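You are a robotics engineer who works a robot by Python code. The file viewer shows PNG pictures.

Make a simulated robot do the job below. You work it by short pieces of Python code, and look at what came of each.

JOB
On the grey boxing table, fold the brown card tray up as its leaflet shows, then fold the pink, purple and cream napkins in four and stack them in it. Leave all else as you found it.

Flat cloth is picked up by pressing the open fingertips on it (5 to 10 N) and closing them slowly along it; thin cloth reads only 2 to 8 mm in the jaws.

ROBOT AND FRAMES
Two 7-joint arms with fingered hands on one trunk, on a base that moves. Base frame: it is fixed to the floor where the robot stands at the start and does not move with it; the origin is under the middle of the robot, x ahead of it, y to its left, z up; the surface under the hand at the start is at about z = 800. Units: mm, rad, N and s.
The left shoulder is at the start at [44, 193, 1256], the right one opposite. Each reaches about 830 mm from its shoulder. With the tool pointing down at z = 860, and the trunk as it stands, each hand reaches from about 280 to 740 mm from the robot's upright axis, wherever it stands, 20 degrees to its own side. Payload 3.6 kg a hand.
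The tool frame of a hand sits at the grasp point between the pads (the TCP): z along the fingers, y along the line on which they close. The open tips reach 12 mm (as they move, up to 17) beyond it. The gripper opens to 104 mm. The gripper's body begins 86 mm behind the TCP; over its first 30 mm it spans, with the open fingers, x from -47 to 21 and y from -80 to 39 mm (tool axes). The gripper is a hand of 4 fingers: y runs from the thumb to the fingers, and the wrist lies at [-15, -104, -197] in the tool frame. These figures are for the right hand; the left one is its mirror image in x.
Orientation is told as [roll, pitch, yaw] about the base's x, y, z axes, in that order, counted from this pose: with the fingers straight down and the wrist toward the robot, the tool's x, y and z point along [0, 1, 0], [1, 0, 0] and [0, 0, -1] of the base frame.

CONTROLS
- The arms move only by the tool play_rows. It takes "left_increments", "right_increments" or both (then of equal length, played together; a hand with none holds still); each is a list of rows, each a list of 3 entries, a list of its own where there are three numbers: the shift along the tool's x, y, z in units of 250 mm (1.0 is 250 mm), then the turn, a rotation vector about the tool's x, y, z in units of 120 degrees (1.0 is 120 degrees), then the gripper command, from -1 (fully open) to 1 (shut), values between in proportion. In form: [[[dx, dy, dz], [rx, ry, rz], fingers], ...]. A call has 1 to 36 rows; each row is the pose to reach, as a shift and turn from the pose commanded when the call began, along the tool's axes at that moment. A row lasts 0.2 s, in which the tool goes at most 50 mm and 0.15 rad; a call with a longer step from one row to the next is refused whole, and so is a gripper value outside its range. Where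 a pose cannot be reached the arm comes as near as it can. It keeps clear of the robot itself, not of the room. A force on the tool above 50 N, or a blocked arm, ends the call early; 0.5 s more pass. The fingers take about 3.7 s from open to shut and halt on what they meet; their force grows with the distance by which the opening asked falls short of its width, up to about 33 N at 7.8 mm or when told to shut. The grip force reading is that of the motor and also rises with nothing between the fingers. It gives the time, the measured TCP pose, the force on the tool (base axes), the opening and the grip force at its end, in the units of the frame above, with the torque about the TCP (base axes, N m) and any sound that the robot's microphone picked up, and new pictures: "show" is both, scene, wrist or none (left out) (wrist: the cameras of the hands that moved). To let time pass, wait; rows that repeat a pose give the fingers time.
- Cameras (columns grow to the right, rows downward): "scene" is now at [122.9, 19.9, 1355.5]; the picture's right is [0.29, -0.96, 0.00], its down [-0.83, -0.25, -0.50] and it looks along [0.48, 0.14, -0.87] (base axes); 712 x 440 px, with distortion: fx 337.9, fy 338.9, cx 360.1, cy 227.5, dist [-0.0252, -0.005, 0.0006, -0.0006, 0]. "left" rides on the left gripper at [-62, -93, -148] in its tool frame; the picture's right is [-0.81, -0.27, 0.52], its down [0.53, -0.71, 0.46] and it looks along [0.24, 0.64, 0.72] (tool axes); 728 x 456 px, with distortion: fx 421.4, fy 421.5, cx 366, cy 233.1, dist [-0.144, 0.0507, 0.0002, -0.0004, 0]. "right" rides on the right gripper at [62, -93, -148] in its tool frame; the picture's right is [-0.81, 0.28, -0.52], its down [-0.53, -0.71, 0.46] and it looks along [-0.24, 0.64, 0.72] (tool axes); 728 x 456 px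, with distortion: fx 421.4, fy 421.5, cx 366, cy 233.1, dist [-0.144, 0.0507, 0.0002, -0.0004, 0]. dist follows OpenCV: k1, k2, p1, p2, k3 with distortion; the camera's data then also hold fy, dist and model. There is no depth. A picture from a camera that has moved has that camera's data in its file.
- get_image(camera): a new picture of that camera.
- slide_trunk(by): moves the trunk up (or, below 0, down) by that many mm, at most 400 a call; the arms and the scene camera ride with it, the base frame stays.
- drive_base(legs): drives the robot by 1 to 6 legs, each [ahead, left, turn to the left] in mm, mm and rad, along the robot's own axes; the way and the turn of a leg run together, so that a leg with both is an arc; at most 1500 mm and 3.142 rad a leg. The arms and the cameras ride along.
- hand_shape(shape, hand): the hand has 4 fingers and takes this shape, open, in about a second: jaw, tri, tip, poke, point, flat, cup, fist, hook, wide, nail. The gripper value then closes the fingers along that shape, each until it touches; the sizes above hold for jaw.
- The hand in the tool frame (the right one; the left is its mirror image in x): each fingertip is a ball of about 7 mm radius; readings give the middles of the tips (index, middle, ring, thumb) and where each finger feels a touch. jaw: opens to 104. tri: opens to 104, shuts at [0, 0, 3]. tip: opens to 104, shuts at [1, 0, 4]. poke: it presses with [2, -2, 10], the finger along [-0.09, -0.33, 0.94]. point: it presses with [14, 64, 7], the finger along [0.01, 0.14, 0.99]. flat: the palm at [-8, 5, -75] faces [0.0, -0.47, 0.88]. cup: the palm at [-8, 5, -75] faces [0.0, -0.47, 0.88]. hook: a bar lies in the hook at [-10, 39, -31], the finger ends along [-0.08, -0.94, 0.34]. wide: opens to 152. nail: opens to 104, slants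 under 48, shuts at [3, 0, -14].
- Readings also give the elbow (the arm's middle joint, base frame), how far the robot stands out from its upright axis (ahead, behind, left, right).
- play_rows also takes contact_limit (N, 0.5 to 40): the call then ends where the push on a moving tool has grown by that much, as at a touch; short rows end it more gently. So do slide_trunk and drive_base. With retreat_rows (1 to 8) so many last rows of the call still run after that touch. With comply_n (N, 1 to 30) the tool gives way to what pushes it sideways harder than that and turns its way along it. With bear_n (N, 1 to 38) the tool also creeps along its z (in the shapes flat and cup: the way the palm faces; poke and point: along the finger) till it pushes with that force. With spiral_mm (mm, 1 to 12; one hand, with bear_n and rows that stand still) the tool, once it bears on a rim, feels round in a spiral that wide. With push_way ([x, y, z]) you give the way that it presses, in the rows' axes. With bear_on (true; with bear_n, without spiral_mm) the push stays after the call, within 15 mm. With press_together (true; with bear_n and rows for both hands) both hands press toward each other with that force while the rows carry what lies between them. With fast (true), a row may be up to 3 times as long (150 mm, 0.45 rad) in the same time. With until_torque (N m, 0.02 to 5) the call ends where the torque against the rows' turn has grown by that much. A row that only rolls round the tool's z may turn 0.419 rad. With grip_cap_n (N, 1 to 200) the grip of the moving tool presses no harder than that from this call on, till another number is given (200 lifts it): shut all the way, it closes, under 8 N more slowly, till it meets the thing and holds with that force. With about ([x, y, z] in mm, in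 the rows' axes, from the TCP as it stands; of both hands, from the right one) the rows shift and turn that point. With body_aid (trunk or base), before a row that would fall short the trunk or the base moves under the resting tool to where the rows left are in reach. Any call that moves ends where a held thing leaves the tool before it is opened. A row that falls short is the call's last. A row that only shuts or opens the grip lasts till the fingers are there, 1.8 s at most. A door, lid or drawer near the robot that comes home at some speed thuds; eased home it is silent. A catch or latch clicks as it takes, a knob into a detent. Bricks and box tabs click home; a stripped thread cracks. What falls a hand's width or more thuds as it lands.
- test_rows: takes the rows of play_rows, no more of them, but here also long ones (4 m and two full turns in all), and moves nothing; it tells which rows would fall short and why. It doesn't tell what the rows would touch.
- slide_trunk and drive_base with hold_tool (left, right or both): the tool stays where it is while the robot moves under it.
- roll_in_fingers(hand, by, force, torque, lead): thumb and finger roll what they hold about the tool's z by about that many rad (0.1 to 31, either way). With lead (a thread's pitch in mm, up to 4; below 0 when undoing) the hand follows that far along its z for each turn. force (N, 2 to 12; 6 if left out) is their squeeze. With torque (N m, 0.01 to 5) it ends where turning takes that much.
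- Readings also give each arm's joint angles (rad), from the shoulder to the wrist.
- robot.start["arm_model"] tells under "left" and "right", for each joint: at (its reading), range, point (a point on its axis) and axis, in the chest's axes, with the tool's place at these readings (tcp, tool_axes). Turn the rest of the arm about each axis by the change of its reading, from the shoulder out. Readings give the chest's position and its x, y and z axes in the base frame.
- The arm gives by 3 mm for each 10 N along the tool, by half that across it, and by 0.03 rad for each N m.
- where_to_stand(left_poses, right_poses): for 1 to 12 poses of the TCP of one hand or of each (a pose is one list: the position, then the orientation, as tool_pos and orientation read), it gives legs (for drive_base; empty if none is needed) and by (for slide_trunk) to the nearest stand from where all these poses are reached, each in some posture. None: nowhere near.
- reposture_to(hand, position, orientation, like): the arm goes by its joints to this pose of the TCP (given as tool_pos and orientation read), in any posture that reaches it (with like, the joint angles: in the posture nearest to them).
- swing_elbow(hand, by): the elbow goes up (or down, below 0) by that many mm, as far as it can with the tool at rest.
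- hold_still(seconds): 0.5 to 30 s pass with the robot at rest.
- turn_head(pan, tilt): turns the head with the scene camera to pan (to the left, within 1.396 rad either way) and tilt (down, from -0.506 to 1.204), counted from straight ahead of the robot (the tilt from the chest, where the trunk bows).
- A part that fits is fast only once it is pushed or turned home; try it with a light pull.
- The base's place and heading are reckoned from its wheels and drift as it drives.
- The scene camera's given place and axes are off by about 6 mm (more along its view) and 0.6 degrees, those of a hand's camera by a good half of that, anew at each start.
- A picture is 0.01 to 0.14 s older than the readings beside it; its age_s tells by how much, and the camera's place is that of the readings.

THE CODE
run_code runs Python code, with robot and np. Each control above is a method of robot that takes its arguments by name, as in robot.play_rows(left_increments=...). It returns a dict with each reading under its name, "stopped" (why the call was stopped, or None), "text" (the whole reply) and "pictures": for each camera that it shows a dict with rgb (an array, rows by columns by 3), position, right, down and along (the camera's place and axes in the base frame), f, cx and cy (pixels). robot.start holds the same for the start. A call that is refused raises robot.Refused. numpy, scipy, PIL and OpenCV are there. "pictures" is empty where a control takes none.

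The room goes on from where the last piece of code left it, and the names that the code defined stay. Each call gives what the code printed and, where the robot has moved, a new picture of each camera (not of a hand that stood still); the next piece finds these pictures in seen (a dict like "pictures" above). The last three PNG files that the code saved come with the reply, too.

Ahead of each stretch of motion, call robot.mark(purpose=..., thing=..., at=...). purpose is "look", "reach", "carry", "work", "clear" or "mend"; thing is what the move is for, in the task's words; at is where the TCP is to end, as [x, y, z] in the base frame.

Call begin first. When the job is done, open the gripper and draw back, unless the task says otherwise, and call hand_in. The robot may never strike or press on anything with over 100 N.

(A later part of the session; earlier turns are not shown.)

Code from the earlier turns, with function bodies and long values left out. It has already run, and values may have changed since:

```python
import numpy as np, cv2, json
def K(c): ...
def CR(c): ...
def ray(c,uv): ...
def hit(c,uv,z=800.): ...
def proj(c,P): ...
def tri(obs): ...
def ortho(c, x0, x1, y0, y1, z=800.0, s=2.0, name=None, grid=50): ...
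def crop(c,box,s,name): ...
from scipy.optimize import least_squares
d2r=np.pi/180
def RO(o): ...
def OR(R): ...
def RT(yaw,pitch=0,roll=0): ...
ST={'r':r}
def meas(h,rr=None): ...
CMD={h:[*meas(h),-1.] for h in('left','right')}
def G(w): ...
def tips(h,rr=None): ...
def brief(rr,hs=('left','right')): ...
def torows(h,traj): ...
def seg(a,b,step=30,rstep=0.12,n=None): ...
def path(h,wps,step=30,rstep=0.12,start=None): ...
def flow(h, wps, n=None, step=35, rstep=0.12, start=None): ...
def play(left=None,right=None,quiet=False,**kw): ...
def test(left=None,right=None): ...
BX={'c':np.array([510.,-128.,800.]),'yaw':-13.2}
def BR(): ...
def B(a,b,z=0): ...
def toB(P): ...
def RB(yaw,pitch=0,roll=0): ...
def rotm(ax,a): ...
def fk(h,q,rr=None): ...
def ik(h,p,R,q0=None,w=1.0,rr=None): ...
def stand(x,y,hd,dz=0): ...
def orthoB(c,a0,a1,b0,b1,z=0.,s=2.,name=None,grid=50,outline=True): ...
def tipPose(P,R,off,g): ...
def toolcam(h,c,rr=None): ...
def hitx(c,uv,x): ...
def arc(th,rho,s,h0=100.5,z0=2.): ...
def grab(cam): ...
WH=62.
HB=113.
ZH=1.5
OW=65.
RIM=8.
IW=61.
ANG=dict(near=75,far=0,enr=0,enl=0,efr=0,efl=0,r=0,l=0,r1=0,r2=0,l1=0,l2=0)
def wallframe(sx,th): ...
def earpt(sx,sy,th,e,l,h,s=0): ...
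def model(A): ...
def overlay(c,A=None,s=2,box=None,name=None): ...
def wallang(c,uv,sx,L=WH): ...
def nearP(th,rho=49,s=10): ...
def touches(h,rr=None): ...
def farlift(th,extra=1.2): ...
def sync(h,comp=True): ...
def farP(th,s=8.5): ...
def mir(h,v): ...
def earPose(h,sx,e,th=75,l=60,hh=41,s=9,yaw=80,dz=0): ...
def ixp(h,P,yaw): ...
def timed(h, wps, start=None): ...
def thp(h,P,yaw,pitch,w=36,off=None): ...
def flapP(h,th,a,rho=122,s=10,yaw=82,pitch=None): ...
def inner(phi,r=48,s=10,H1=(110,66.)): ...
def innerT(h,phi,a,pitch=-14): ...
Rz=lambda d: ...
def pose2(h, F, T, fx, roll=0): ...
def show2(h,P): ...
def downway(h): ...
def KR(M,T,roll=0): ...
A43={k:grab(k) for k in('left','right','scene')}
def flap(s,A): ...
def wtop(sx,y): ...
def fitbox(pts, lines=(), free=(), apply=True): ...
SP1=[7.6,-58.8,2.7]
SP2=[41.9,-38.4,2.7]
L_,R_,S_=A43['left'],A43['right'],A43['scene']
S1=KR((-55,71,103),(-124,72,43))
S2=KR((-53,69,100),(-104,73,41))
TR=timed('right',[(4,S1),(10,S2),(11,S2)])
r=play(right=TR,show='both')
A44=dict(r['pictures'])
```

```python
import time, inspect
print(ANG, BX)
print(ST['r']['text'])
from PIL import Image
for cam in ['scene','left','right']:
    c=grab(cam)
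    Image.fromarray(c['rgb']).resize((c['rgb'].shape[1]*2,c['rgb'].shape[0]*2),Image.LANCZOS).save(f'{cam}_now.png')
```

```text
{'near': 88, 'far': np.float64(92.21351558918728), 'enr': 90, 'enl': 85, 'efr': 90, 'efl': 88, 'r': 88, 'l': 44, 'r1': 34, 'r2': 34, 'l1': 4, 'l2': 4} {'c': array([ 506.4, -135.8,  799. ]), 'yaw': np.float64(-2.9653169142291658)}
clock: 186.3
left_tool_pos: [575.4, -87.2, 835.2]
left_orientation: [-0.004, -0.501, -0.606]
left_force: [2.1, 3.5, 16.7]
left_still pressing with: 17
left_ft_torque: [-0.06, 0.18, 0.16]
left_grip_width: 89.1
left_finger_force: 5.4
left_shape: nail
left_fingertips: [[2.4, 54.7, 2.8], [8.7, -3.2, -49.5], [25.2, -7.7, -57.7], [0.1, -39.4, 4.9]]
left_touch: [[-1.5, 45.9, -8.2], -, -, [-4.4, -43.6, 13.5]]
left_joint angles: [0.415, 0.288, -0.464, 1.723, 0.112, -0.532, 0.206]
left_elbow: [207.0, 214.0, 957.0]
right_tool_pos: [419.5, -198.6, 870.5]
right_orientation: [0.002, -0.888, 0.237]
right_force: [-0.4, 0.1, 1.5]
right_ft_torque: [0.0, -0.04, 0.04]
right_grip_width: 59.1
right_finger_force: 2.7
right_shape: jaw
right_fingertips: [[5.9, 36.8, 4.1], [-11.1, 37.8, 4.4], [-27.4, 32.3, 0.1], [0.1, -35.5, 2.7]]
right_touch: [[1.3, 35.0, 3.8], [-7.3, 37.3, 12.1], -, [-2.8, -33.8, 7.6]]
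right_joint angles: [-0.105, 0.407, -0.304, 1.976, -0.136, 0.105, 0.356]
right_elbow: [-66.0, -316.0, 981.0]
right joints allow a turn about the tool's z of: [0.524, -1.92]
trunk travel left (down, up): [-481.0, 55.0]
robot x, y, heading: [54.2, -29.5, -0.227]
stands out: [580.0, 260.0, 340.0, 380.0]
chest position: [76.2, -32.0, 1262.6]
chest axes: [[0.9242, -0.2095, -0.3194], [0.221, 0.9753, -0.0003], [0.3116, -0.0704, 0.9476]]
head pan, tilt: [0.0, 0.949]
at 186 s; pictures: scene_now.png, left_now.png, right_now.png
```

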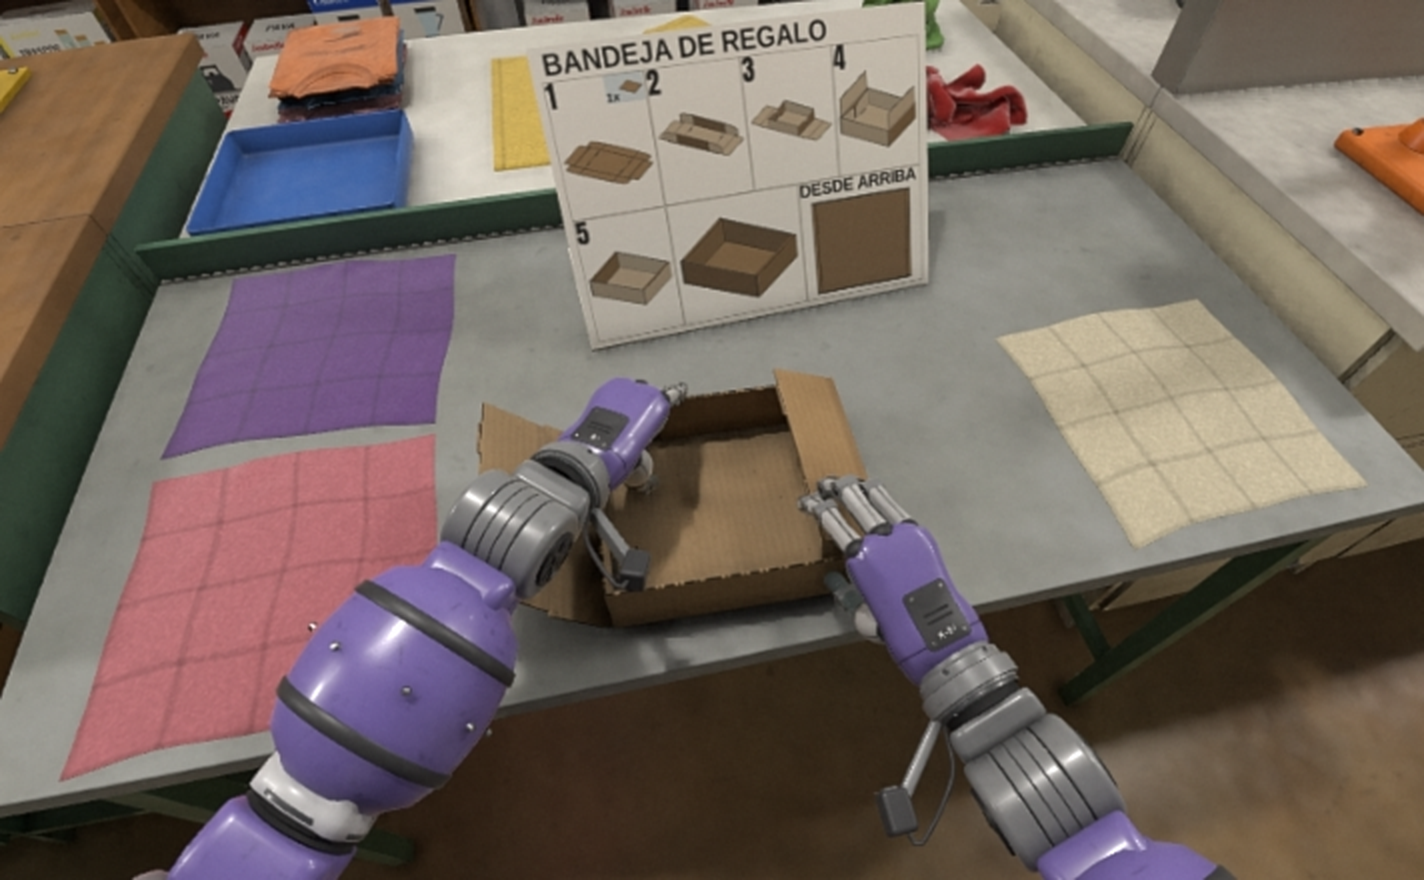

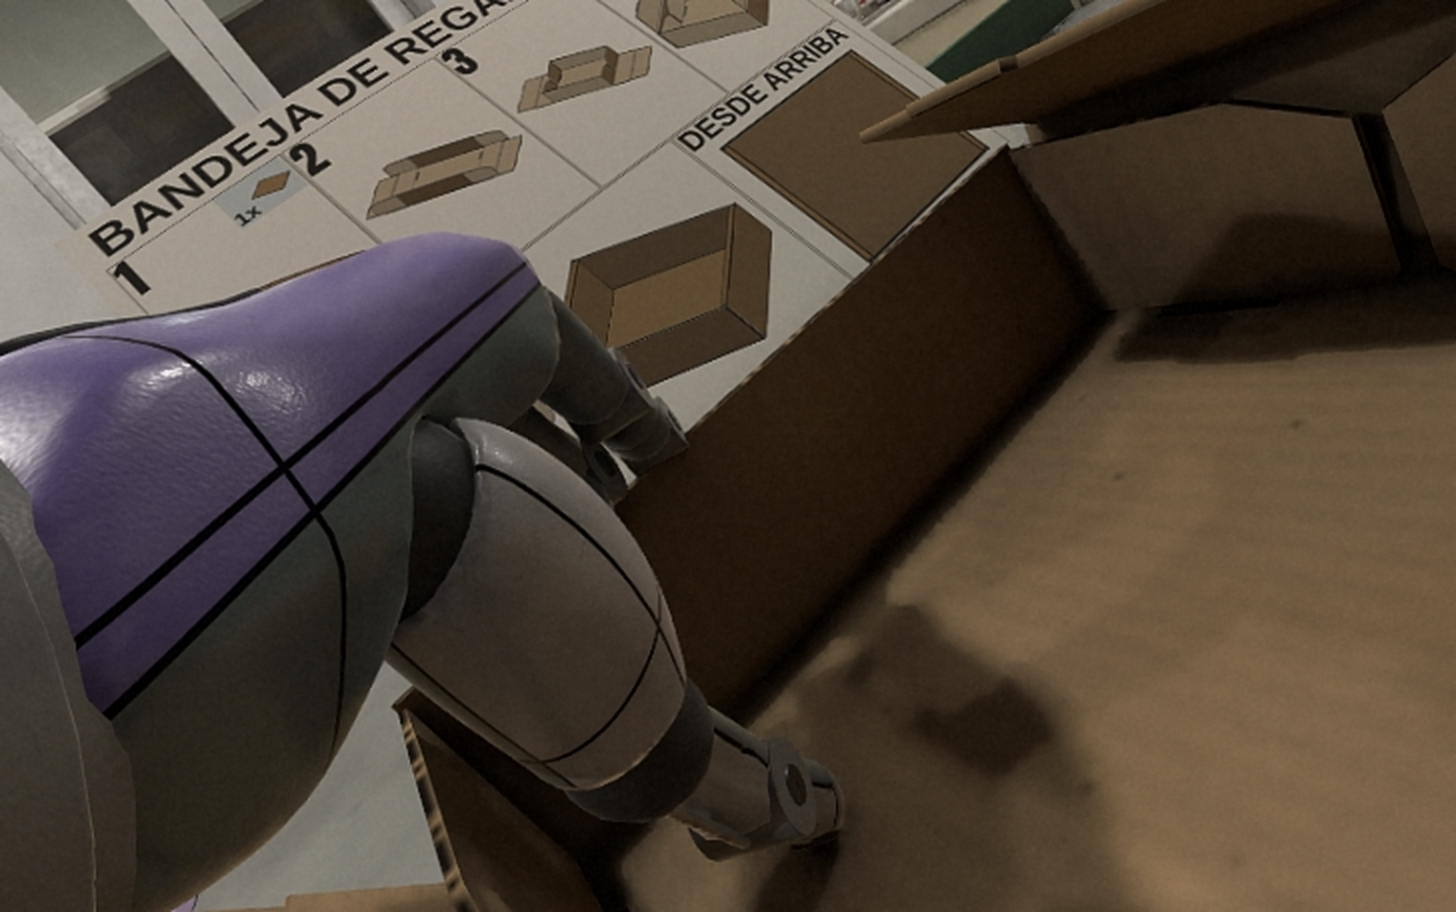

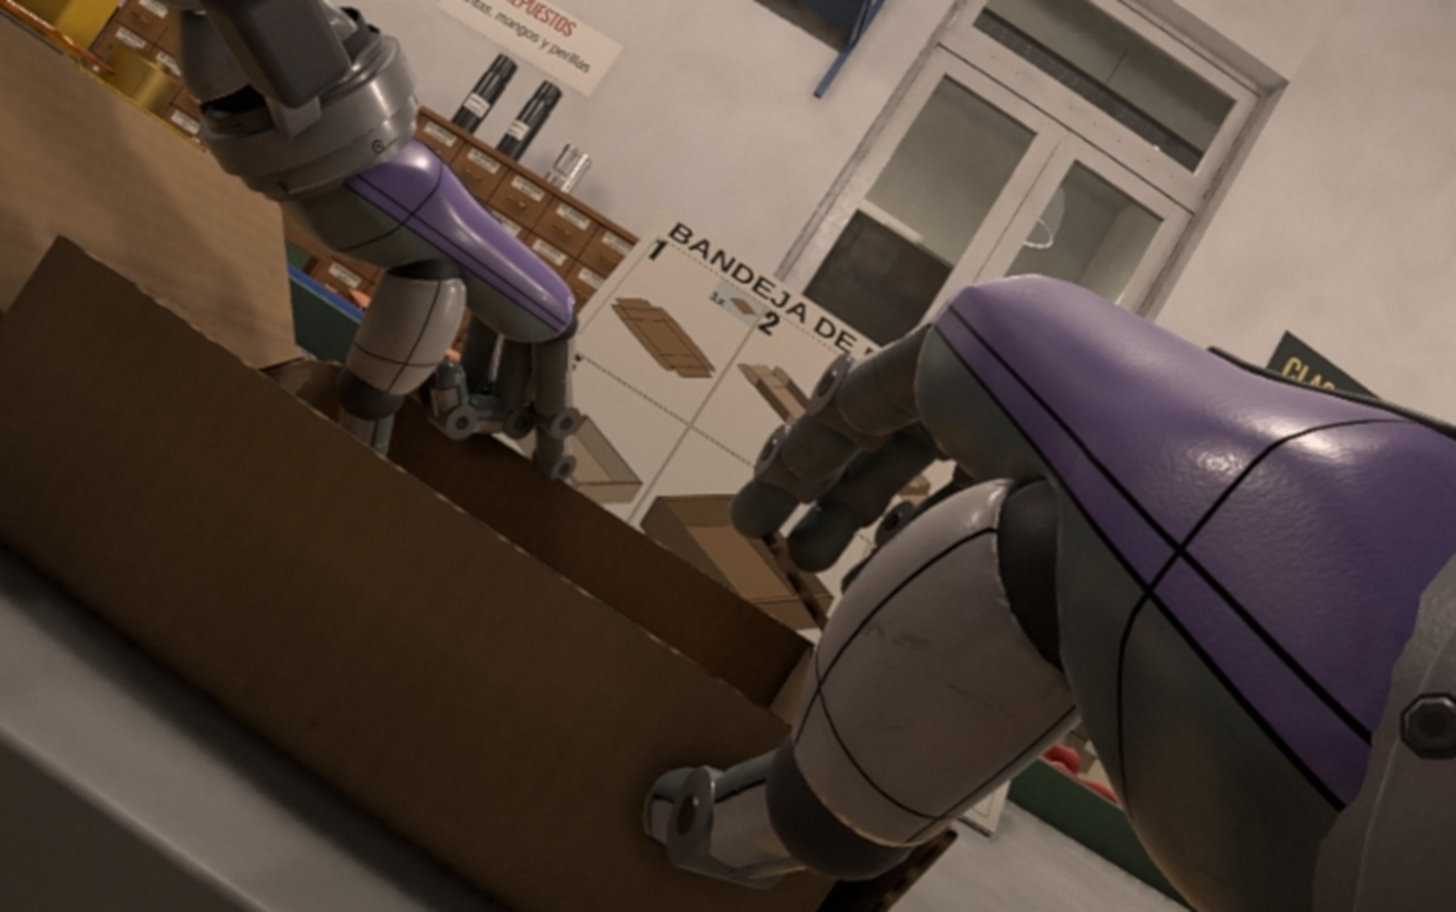

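```python
print(tips('right')); print(touches('right'))
S3=KR((-50,62,86),(-104,75,38)); S4=KR((-45,59,72),(-104,77,36))
for P in (S3,S4): show2('right',P)
T=flow('right',[S3,S4],n=6)
print(test(right=T))
robot.mark(purpose='work',thing='right inner wall of the card tray',at=[float(v) for v in S4[0]])
r=play(right=T,contact_limit=15)
print(tips('right')); print(touches('right')); print(tips('left'))
```

```text
[[ 443.8 -186.7  896.5]
 [ 448.6 -203.   897. ]
 [ 445.9 -220.4  895.5]
 [ 399.7 -203.3  841.3]]
[[-59.9, -58.8, 96.3], [-49.9, -64.8, 92.8], None, [-97.5, -74.2, 40.5]]
[-81.  -64.3  64. ] [ -0. -43.  25.] 58.1
[-78.3 -63.8  56.3] [ -0.  -32.3  27.2] 56.0
every row is in reach
right fingertips at the last pose, as now bent (base frame): [[453.0, -177.0, 869.0], [461.0, -192.0, 870.0], [462.0, -209.0, 870.0], [398.0, -208.0, 831.0]]
{'stopped': None, 'text': 'every row is in reach\nright fingertips at the last pose, as now bent (base frame): [[453.0, -177.0, 869.0], [461.0, -192.0, 870.0], [462.0, -209.0, 870.0], [398.0, -208.0, 831.0]]', 'every row is in reach': '', 'right fingertips at the last pose, as now bent (base frame)': [[453.0, -177.0, 869.0], [461.0, -192.0, 870.0], [462.0, -209.0, 870.0], [398.0, -208.0, 831.0]], 'pictures': {}}
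t 188.1 stopped: None
  right [ 423.2 -195.6  855.1] rpy [  0.2 -32.1  24. ] F [-4.5  0.7  3.5] T [0.02, -0.01, 0.0] w 52.1 gf 2.1
  > left_still pressing with: 17
  > left_touch: [[-1.6, 46.1, -7.9], -, -, [-3.8, -44.2, 12.6]]
  > right_touch: [-, [-14.4, 35.5, 12.2], -, [-1.8, -25.6, 5.1]]
  > right joints allow a turn about the tool's z of: [0.873, -4.887]
[[ 448.7 -177.3  869.5]
 [ 457.6 -191.6  871.9]
 [ 458.8 -208.6  871.3]
 [ 400.1 -204.2  836.2]]
[None, [-40.9, -60.2, 64.6], None, [-96.1, -74.2, 38.2]]
[[ 617.2 -113.3  859.1]
 [ 558.4  -64.8  877. ]
 [ 561.3  -46.7  882. ]
 [ 549.5  -70.   812.2]]
at 188 s; pictures: scene, right
```

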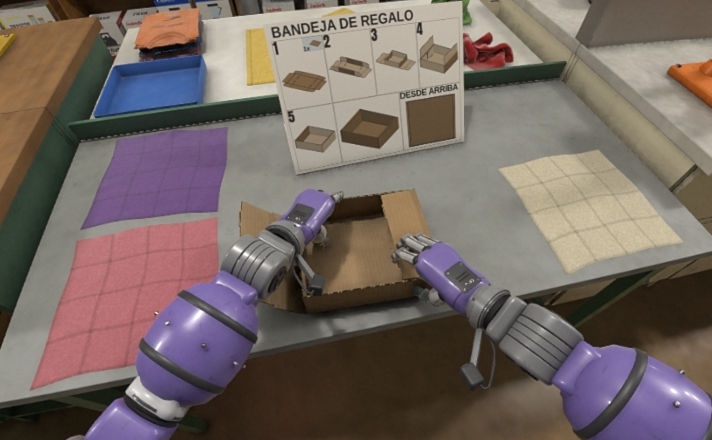

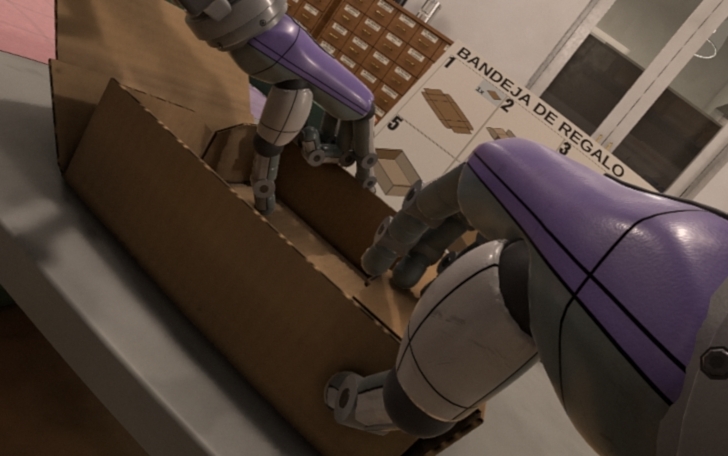

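```python
cs=grab('scene'); cl=grab('left'); cr=grab('right')
crop(cs,(330,170,480,330),6,'a.png')
crop(cl,(364,0,728,228),4,'b.png')
crop(cr,(280,180,560,456),4,'c.png')
```

```text
at 188 s; pictures: a.png, b.png, c.png
```

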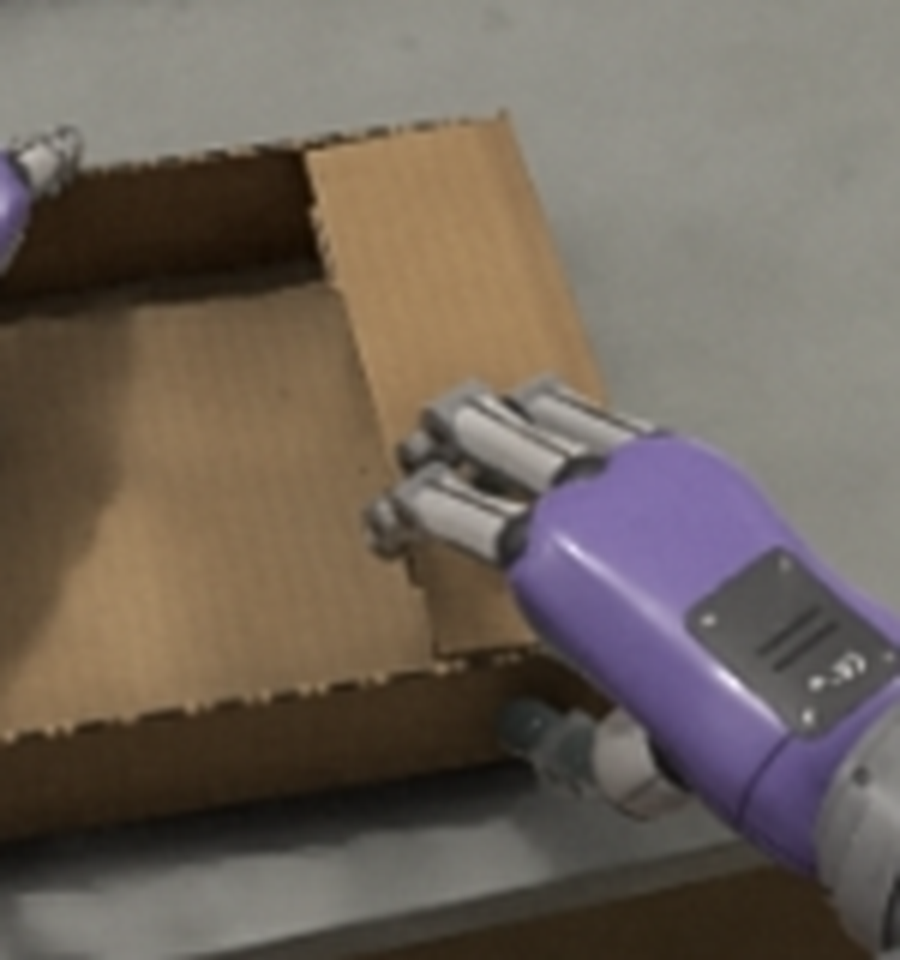

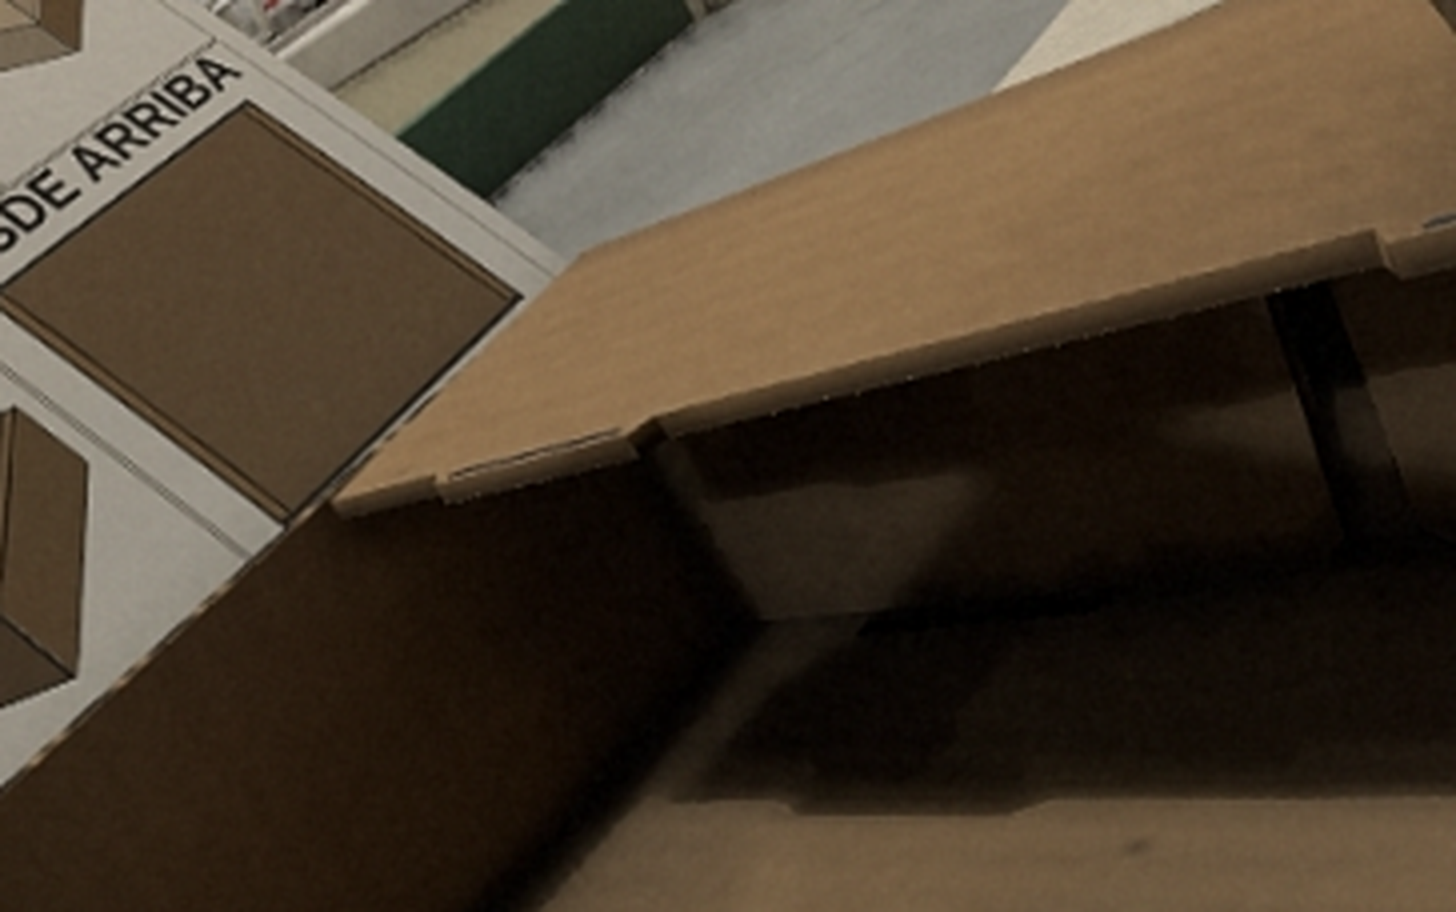

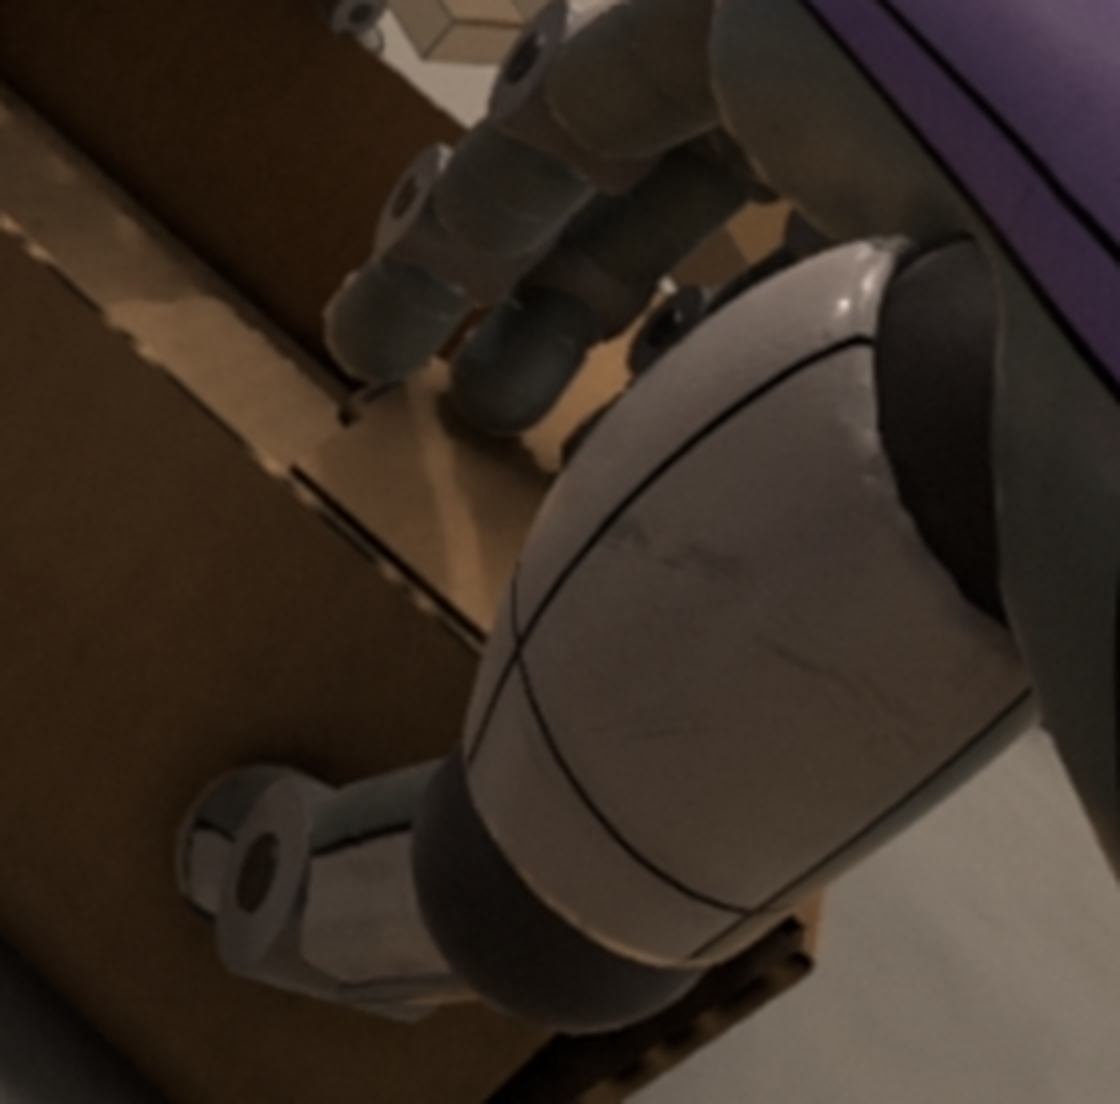

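```python
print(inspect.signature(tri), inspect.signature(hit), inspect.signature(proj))
def tri2(c1,u1,c2,u2):
    d1=ray(c1,u1); d2=ray(c2,u2)
    p1=np.array(c1['position']); p2=np.array(c2['position'])
    A=np.stack([d1,-d2],1); t=np.linalg.lstsq(A,p2-p1,rcond=None)[0]
    a=p1+t[0]*d1; b=p2+t[1]*d2
    return (a+b)/2, np.linalg.norm(a-b)
for u1,u2 in [((380.8,195.3),(447.3,125)),((414.2,189.7),(509,63.75))]:
    P,e=tri2(cs,u1,cl,u2); print(toB(P).round(1),e)
P,e=tri2(cs,(330+437/6,170+652/6),cr,(280+293/4,180+465/4)); print(toB(P).round(1),e)
print([toB(t).round(1) for t in tips('right')])
for ph in (90,100,110,125,140,160,180): print(ph,inner(ph))
```

```text
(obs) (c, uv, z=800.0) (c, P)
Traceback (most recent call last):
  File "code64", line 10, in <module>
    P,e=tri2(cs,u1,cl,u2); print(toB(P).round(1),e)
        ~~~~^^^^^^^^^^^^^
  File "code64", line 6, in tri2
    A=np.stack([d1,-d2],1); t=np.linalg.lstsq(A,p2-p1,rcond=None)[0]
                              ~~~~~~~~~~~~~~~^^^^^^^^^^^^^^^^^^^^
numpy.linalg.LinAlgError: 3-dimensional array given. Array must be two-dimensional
at 188 s; pictures: none, as the robot has not moved
```

```python
print(ray(cs,(380,195)))
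def tt(obs):
    o=tri(obs); return o
for u1,u2 in [((380.8,195.3),(447.3,125)),((414.2,189.7),(509,63.75))]:
    o=tri([(cs,u1),(cl,u2)]); print(o, toB(o[0] if isinstance(o,tuple) else o).round(1))
o=tri([(cs,(330+437/6,170+652/6)),(cr,(280+293/4,180+465/4))]); print(o, toB(o[0] if isinstance(o,tuple) else o).round(1))
print([toB(t).round(1) for t in tips('right')])
for ph in (90,100,110,125,140,160,180): print(ph,inner(ph))
```

```text
[[ 0.6 -0.2 -0.8]]
(array([ 595.9, -191.7,  864.6]), [0.7, 0.7]) [ 92.3 -51.2  65.6]
(array([ 597. , -259.2,  864.6]), [0.8, 0.8]) [  96.9 -118.5   65.6]
(array([ 418.3, -184.7,  858.5]), [2.7, 2.7]) [-85.5 -53.4  59.5]
[array([-55.5, -44.4,  70.5]), array([-45.9, -58.2,  72.9]), array([-43.8, -75.2,  72.3]), array([-102.7,  -73.8,   37.2])]
90 (np.float64(56.34314575050762), np.float64(81.65685424949238))
100 (np.float64(54.864390533792886), np.float64(72.65526587960174))
110 (np.float64(54.92133641470778), np.float64(63.56857081903536))
125 (np.float64(57.84885084519217), np.float64(50.353840403919975))
140 (np.float64(63.96820933756906), np.float64(38.39390397375981))
160 (np.float64(76.30764488841115), np.float64(25.704141056868533))
180 (np.float64(92.0), np.float64(18.0))
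at 188 s; pictures: none, as the robot has not moved
```

```python
W=[KR((-43,60,71),(-113,98,41)),KR((-41,61,70),(-110,127,44)),KR((-37,62,70),(-78,134,44)),KR((-32,62,69),(-46,127,42))]
for P in W: show2('right',P)
T=flow('right',W,n=16)
print(test(right=T)['text'])
robot.mark(purpose='work',thing='right end wall of the card tray',at=[float(v) for v in W[-1][0]])
r=play(right=T,contact_limit=12)
print([toB(t).round(1) for t in tips('right')]); print(touches('right')); print([toB(t).round(1) for t in tips('left')])
cs=grab('scene'); cl=grab('left'); cr=grab('right')
crop(cs,(300,160,500,330),5,'a.png')
crop(cl,(364,0,728,228),3,'b.png')
```

```text
[-82.1 -75.2  58.5] [  0.  -22.2  36.4] 69.9
[-80.2 -91.1  59.6] [  0.  -16.5  50.3] 83.8
[-62.9 -96.7  59.6] [  0.  -18.9  68. ] 71.6
[-44.5 -95.3  58. ] [  0.  -24.   87.4] 56.4
every row is in reach
right fingertips at the last pose, as now bent (base frame): [[454.0, -196.0, 865.0], [471.0, -196.0, 867.0], [487.0, -203.0, 866.0], [453.0, -256.0, 839.0]]
every row is in reach
right fingertips at the last pose, as now bent (base frame): [[454.0, -196.0, 865.0], [471.0, -196.0, 867.0], [487.0, -203.0, 866.0], [453.0, -256.0, 839.0]]
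t 192.1 stopped: None
  right [ 456.4 -229.6  855.8] rpy [  0.2 -24.2  84.2] F [-0.7 -1.1  1.6] T [0.21, -0.05, 0.02] w 57.5 gf 0.0
  > left_still pressing with: 17
  > left_touch: [[-0.9, 45.2, -8.5], -, -, [-4.5, -44.2, 13.3]]
  > right_touch: [-, [-14.0, 35.4, 12.3], -, -]
  > right joints allow a turn about the tool's z of: [0.873, -1.745]
[array([-49.6, -61.1,  67.9]), array([-32.6, -62.2,  67.8]), array([-16.6, -64.1,  70.4]), array([ -47.1, -129.5,   39.1])]
[None, [-29.3, -59.6, 60.0], None, None]
[array([109.6,  28.1,  60. ]), array([48.4, 73.5, 78.1]), array([50.4, 91.7, 83.1]), array([39.3, 69.3, 12.6])]
at 192 s; pictures: scene, right, a.png, b.png
```

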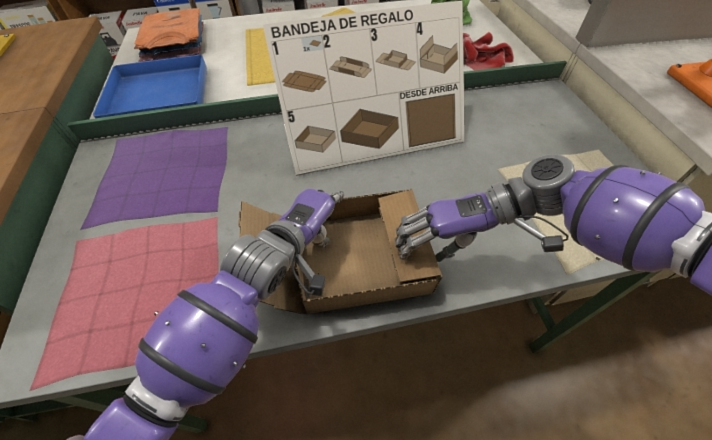

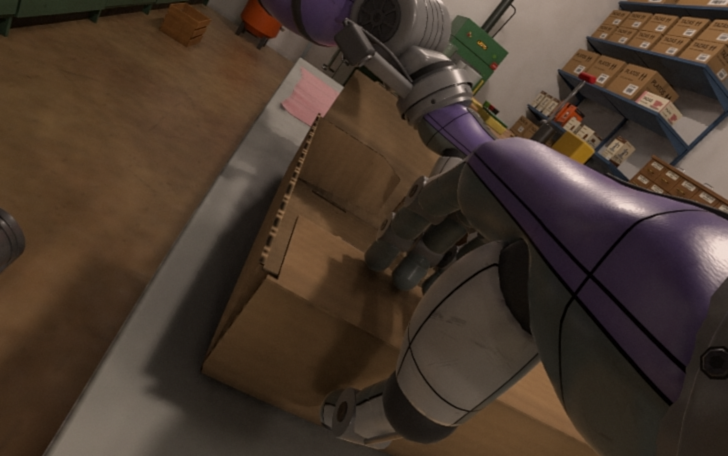

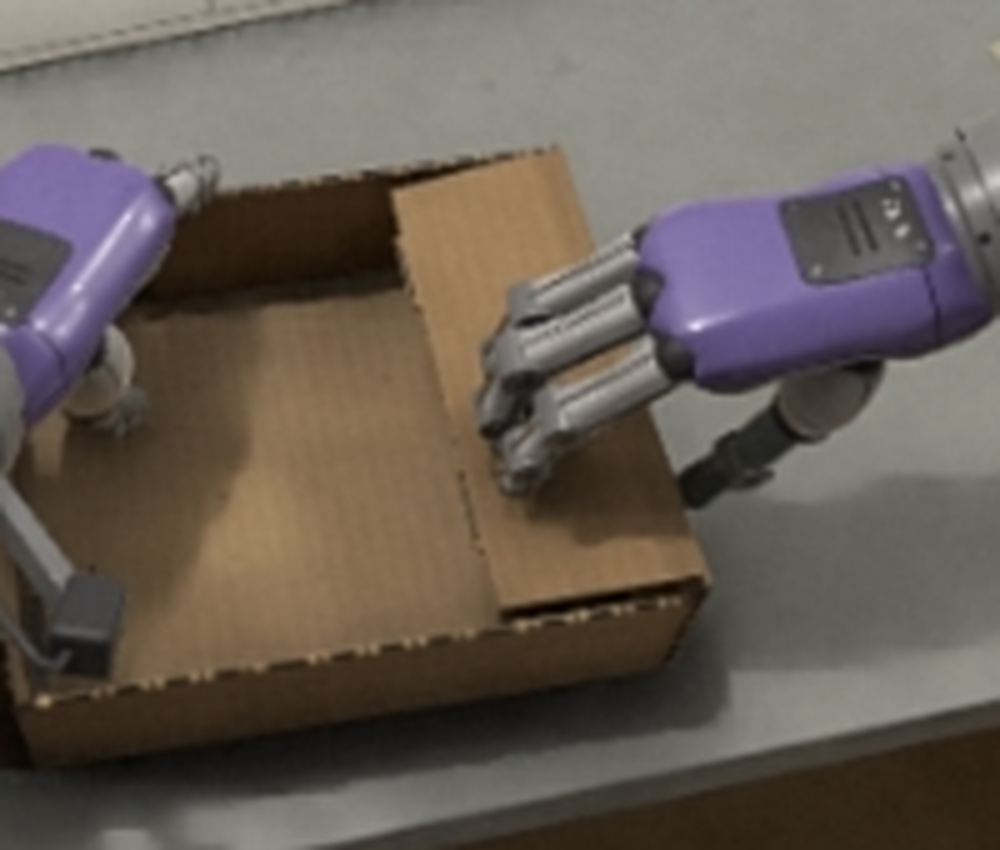

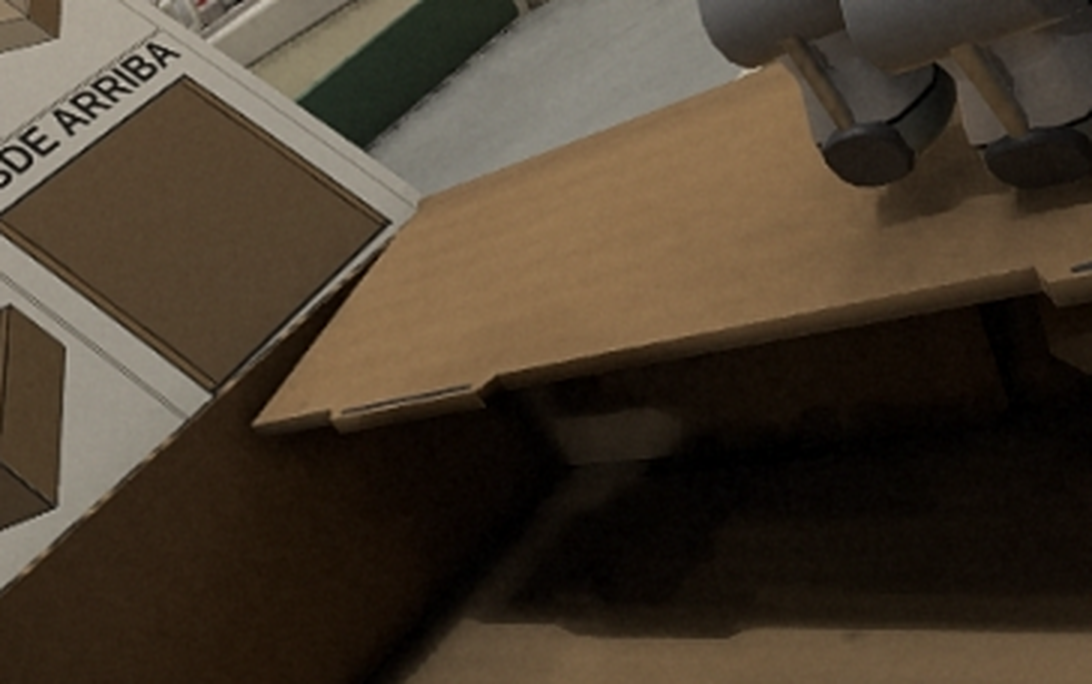

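```python
W=[KR((-30,63,58),(-42,124,42)),KR((-28,66,47),(-40,123,40)),KR((-27,72,38),(-38,123,36)),KR((-26,83,32),(-37,122,32)),KR((-26,94,30),(-37,121,30))]
for P in W: show2('right',P)
```

```text
[-41.5 -94.2  52.6] [  0.  -16.5  89.1] 48.7
[-39.5 -94.8  46.2] [-0. -9. 89.] 43.1
[-38.  -97.7  39.7] [-0.  -4.5 90. ] 36.5
[ -37.  -102.6   34.7] [ 0.  -2.9 90. ] 24.4
[ -37.  -107.7   32.7] [ 0.  -4.2 90. ] 12.4
at 192 s; pictures: none, as the robot has not moved
```

```python
T=flow('right',W,n=14)
print(test(right=T)['text'])
robot.mark(purpose='work',thing='right inner wall of the card tray',at=[float(v) for v in W[-1][0]])
r=play(right=T,contact_limit=14,grip_cap_n=15)
print(r['text'] if isinstance(r,dict) else r)
print([toB(t).round(1) for t in tips('right')]); print(touches('right')); print([toB(t).round(1) for t in tips('left')])
cs=grab('scene'); cl=grab('left'); cr=grab('right')
crop(cs,(300,160,500,330),5,'a.png')
crop(cl,(364,0,728,228),3,'b.png')
```

```text
every row is in reach
right fingertips at the last pose, as now bent (base frame): [[460.0, -206.0, 828.0], [476.0, -207.0, 828.0], [492.0, -208.0, 830.0], [462.0, -279.0, 823.0]]
every row is in reach
right fingertips at the last pose, as now bent (base frame): [[460.0, -206.0, 828.0], [476.0, -207.0, 828.0], [492.0, -208.0, 830.0], [462.0, -279.0, 823.0]]
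t 196.0 stopped: stopped in row 14 (right hand): the held thing left the tool; the commanded pose is now the measured one
  right [ 462.5 -238.1  831.5] rpy [ 0.5 -4.4 87.2] F [-0.7  2.7  0.8] T [0.13, 0.0, -0.01] w 34.8 gf 5.1
  > left_still pressing with: 17
  > left_touch: [[-1.3, 45.9, -7.1], -, -, [-4.8, -43.3, 13.1]]
  > right_touch: [[6.6, 20.1, 6.6], [-11.3, 19.6, 5.9], -, -]
  > right joints allow a turn about the tool's z of: [0.524, -2.094]
  > stopped in row 14 (right hand): the held thing left the tool; the commanded pose is now the measured one
clock: 196.0
left_tool_pos: [575.4, -87.4, 835.1]
left_orientation: [-0.003, -0.503, -0.606]
left_force: [1.7, 1.8, 16.7]
left_still pressing with: 17
left_ft_torque: [-0.04, 0.2, 0.17]
left_grip_width: 89.1
left_finger_force: 5.4
left_shape: nail
left_fingertips: [[2.4, 54.7, 2.8], [8.7, -3.2, -49.5], [25.2, -7.7, -57.7], [-1.4, -37.2, 4.1]]
left_touch: [[-1.3, 45.9, -7.1], -, -, [-4.8, -43.3, 13.1]]
left_joint angles: [0.415, 0.288, -0.464, 1.721, 0.112, -0.531, 0.208]
left_elbow: [207.0, 213.0, 957.0]
right_tool_pos: [462.5, -238.1, 831.5]
right_orientation: [0.009, -0.077, 1.522]
right_force: [-0.7, 2.7, 0.8]
right_ft_torque: [0.13, 0.0, -0.01]
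right_grip_width: 34.8
right_finger_force: 5.1
right_shape: jaw
right_fingertips: [[5.8, 25.5, 4.3], [-10.5, 26.6, 4.3], [-27.7, 26.2, -0.3], [1.1, -18.1, 1.8]]
right_touch: [[6.6, 20.1, 6.6], [-11.3, 19.6, 5.9], -, -]
right_joint angles: [1.391, 0.731, -1.552, 1.372, 2.037, -0.951, -1.436]
right_elbow: [227.0, -455.0, 1135.0]
right joints allow a turn about the tool's z of: [0.524, -2.094]
trunk travel left (down, up): [-481.0, 55.0]
robot x, y, heading: [54.2, -29.5, -0.227]
stands out: [580.0, 260.0, 340.0, 440.0]
chest position: [76.2, -31.7, 1262.8]
chest axes: [[0.9242, -0.2096, -0.3192], [0.221, 0.9753, -0.0005], [0.3114, -0.0701, 0.9477]]
head pan, tilt: [0.0, 0.949]
stopped in row 14 (right hand): the held thing left the tool; the commanded pose is now the measured one
[array([-44.5, -78.7,  30.2]), array([-28.2, -77.5,  30.2]), array([-10.9, -78.2,  34.6]), array([ -39.6, -122.3,   29.3])]
[[-45.3, -83.9, 27.5], [-27.4, -84.4, 28.0], None, None]
[array([109.5,  28. ,  60. ]), array([48.4, 73.5, 77.9]), array([50.4, 91.7, 82.9]), array([39.6, 66.8, 14.6])]
at 196 s; pictures: scene, right, a.png, b.png
```

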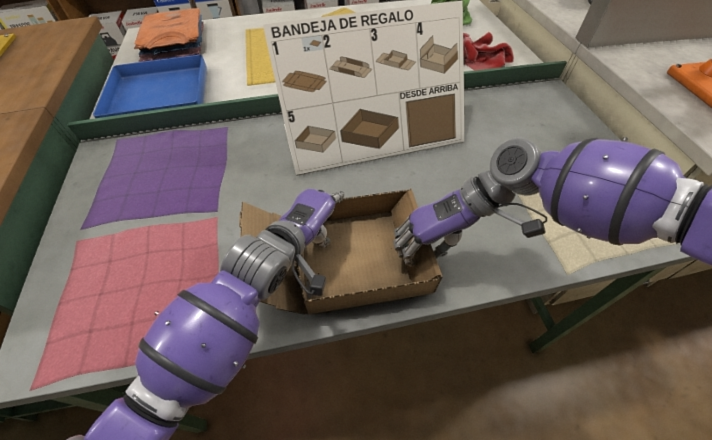

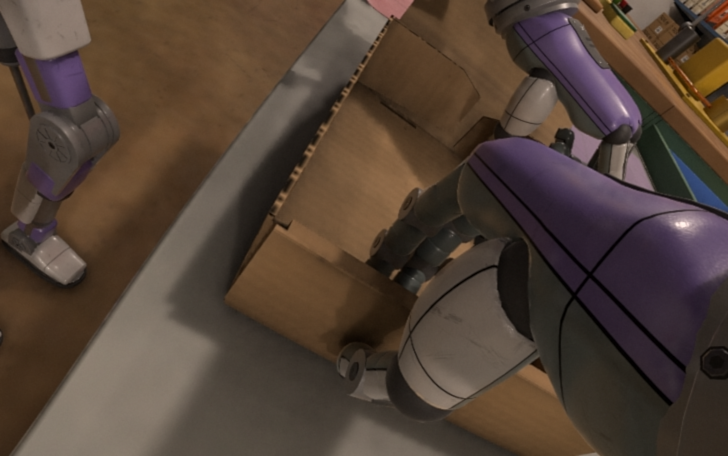

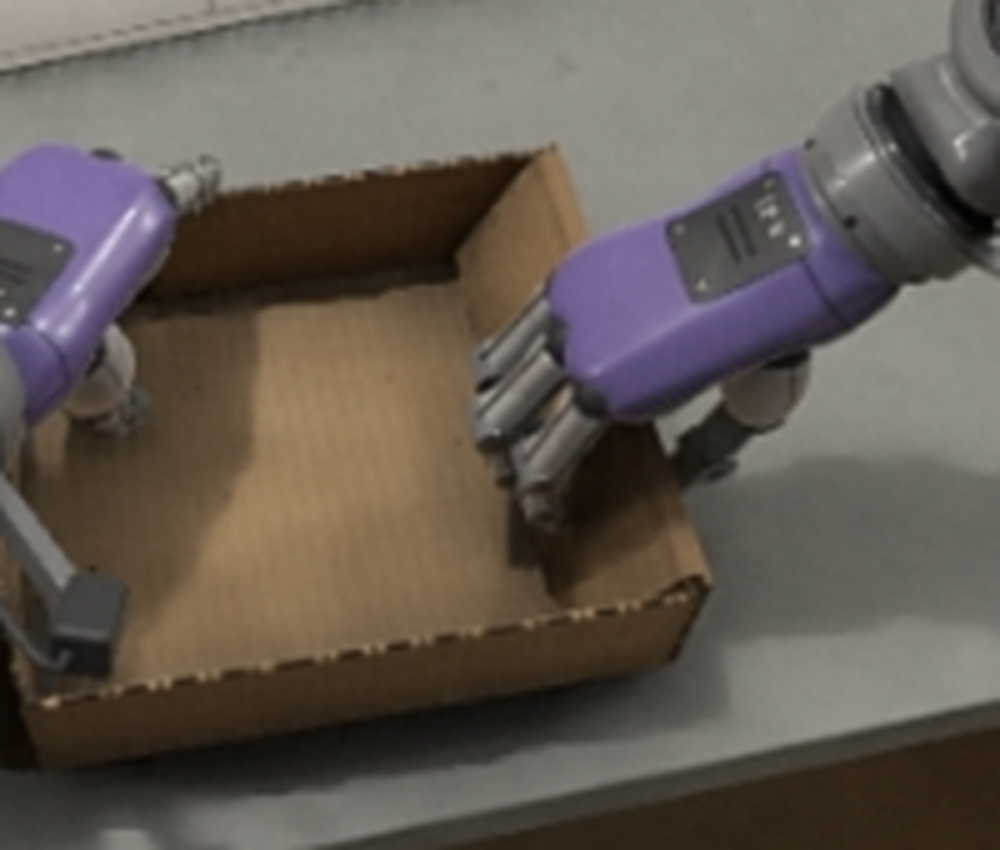

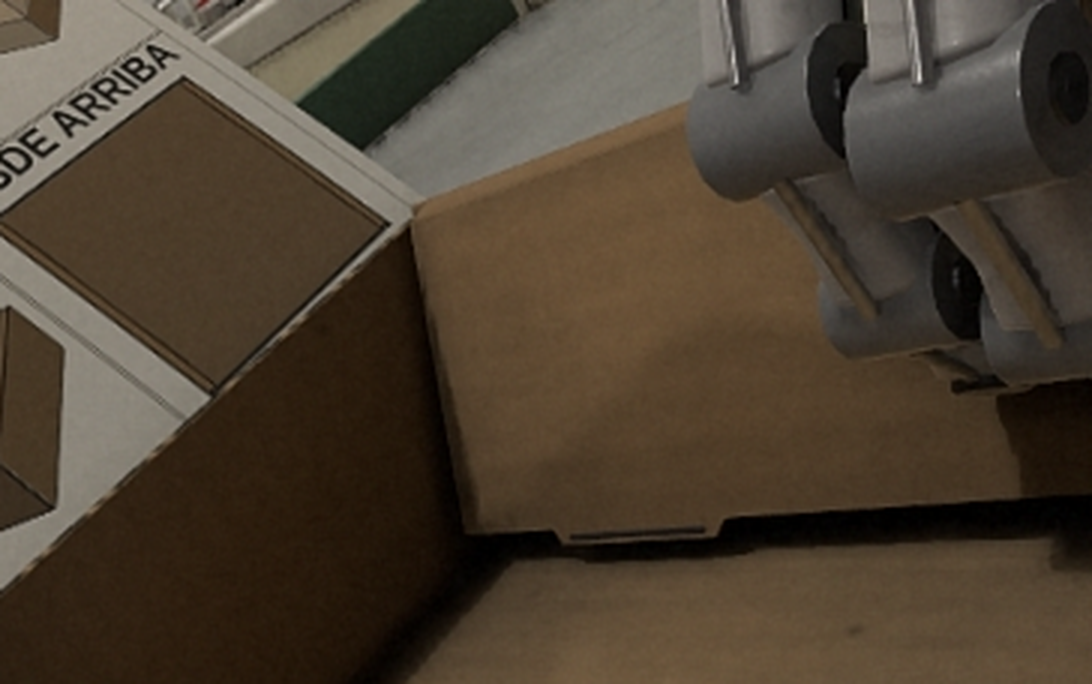

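```python
sync('right')
print(toB(CMD['right'][0]))
P=(B(-38,-109.5,31),RB(90,-2),1.0)
T=[*flow('right',[(P[0],P[1],G(14))],n=3)]
T+= [P]*4
robot.mark(purpose='work',thing='right inner wall of the card tray',at=[float(v) for v in P[0]])
r=play(right=T,grip_cap_n=15)
print([l for l in r['text'].split('\n') if 'sound' in l or 'click' in l or 'heard' in l])
print([toB(t).round(1) for t in tips('right')]); print(touches('right')); print([toB(t).round(1) for t in tips('left')])
cs=grab('scene'); cl=grab('left'); cr=grab('right')
crop(cs,(300,160,500,330),5,'a.png')
crop(cl,(364,0,728,228),3,'b.png')
```

```text
[ -38.4 -104.8   32.3]
t 197.6 stopped: stopped in row 3 (right hand): the held thing left the tool; the commanded pose is now the measured one
  right [ 462.6 -242.3  830.2] rpy [ 0.  -2.1 86.8] F [-1.3  0.7 -0.5] T [0.06, -0.04, -0.02] w 27.5 gf 12.3
  > left_still pressing with: 17
  > left_touch: [[-1.7, 45.8, -8.2], -, -, [-5.4, -44.3, 13.0]]
  > right_touch: [[6.9, 14.4, 4.9], [-11.4, 14.6, 4.8], -, [0.7, -7.2, 0.8]]
  > right joints allow a turn about the tool's z of: [0.524, -2.094]
  > stopped in row 3 (right hand): the held thing left the tool; the commanded pose is now the measured one
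[]
[array([-44.1, -88.8,  28.5]), array([-27.1, -86.9,  28.7]), array([-10.4, -82.5,  32.5]), array([ -38.9, -121.2,   30. ])]
[[-45.1, -94.0, 26.8], [-26.8, -93.9, 26.9], None, [-39.0, -115.8, 30.1]]
[array([109.2,  27. ,  60. ]), array([48.1, 72.5, 77.9]), array([50.1, 90.7, 82.8]), array([38.8, 65.4, 13.8])]
at 198 s; pictures: scene, right, a.png, b.png
```

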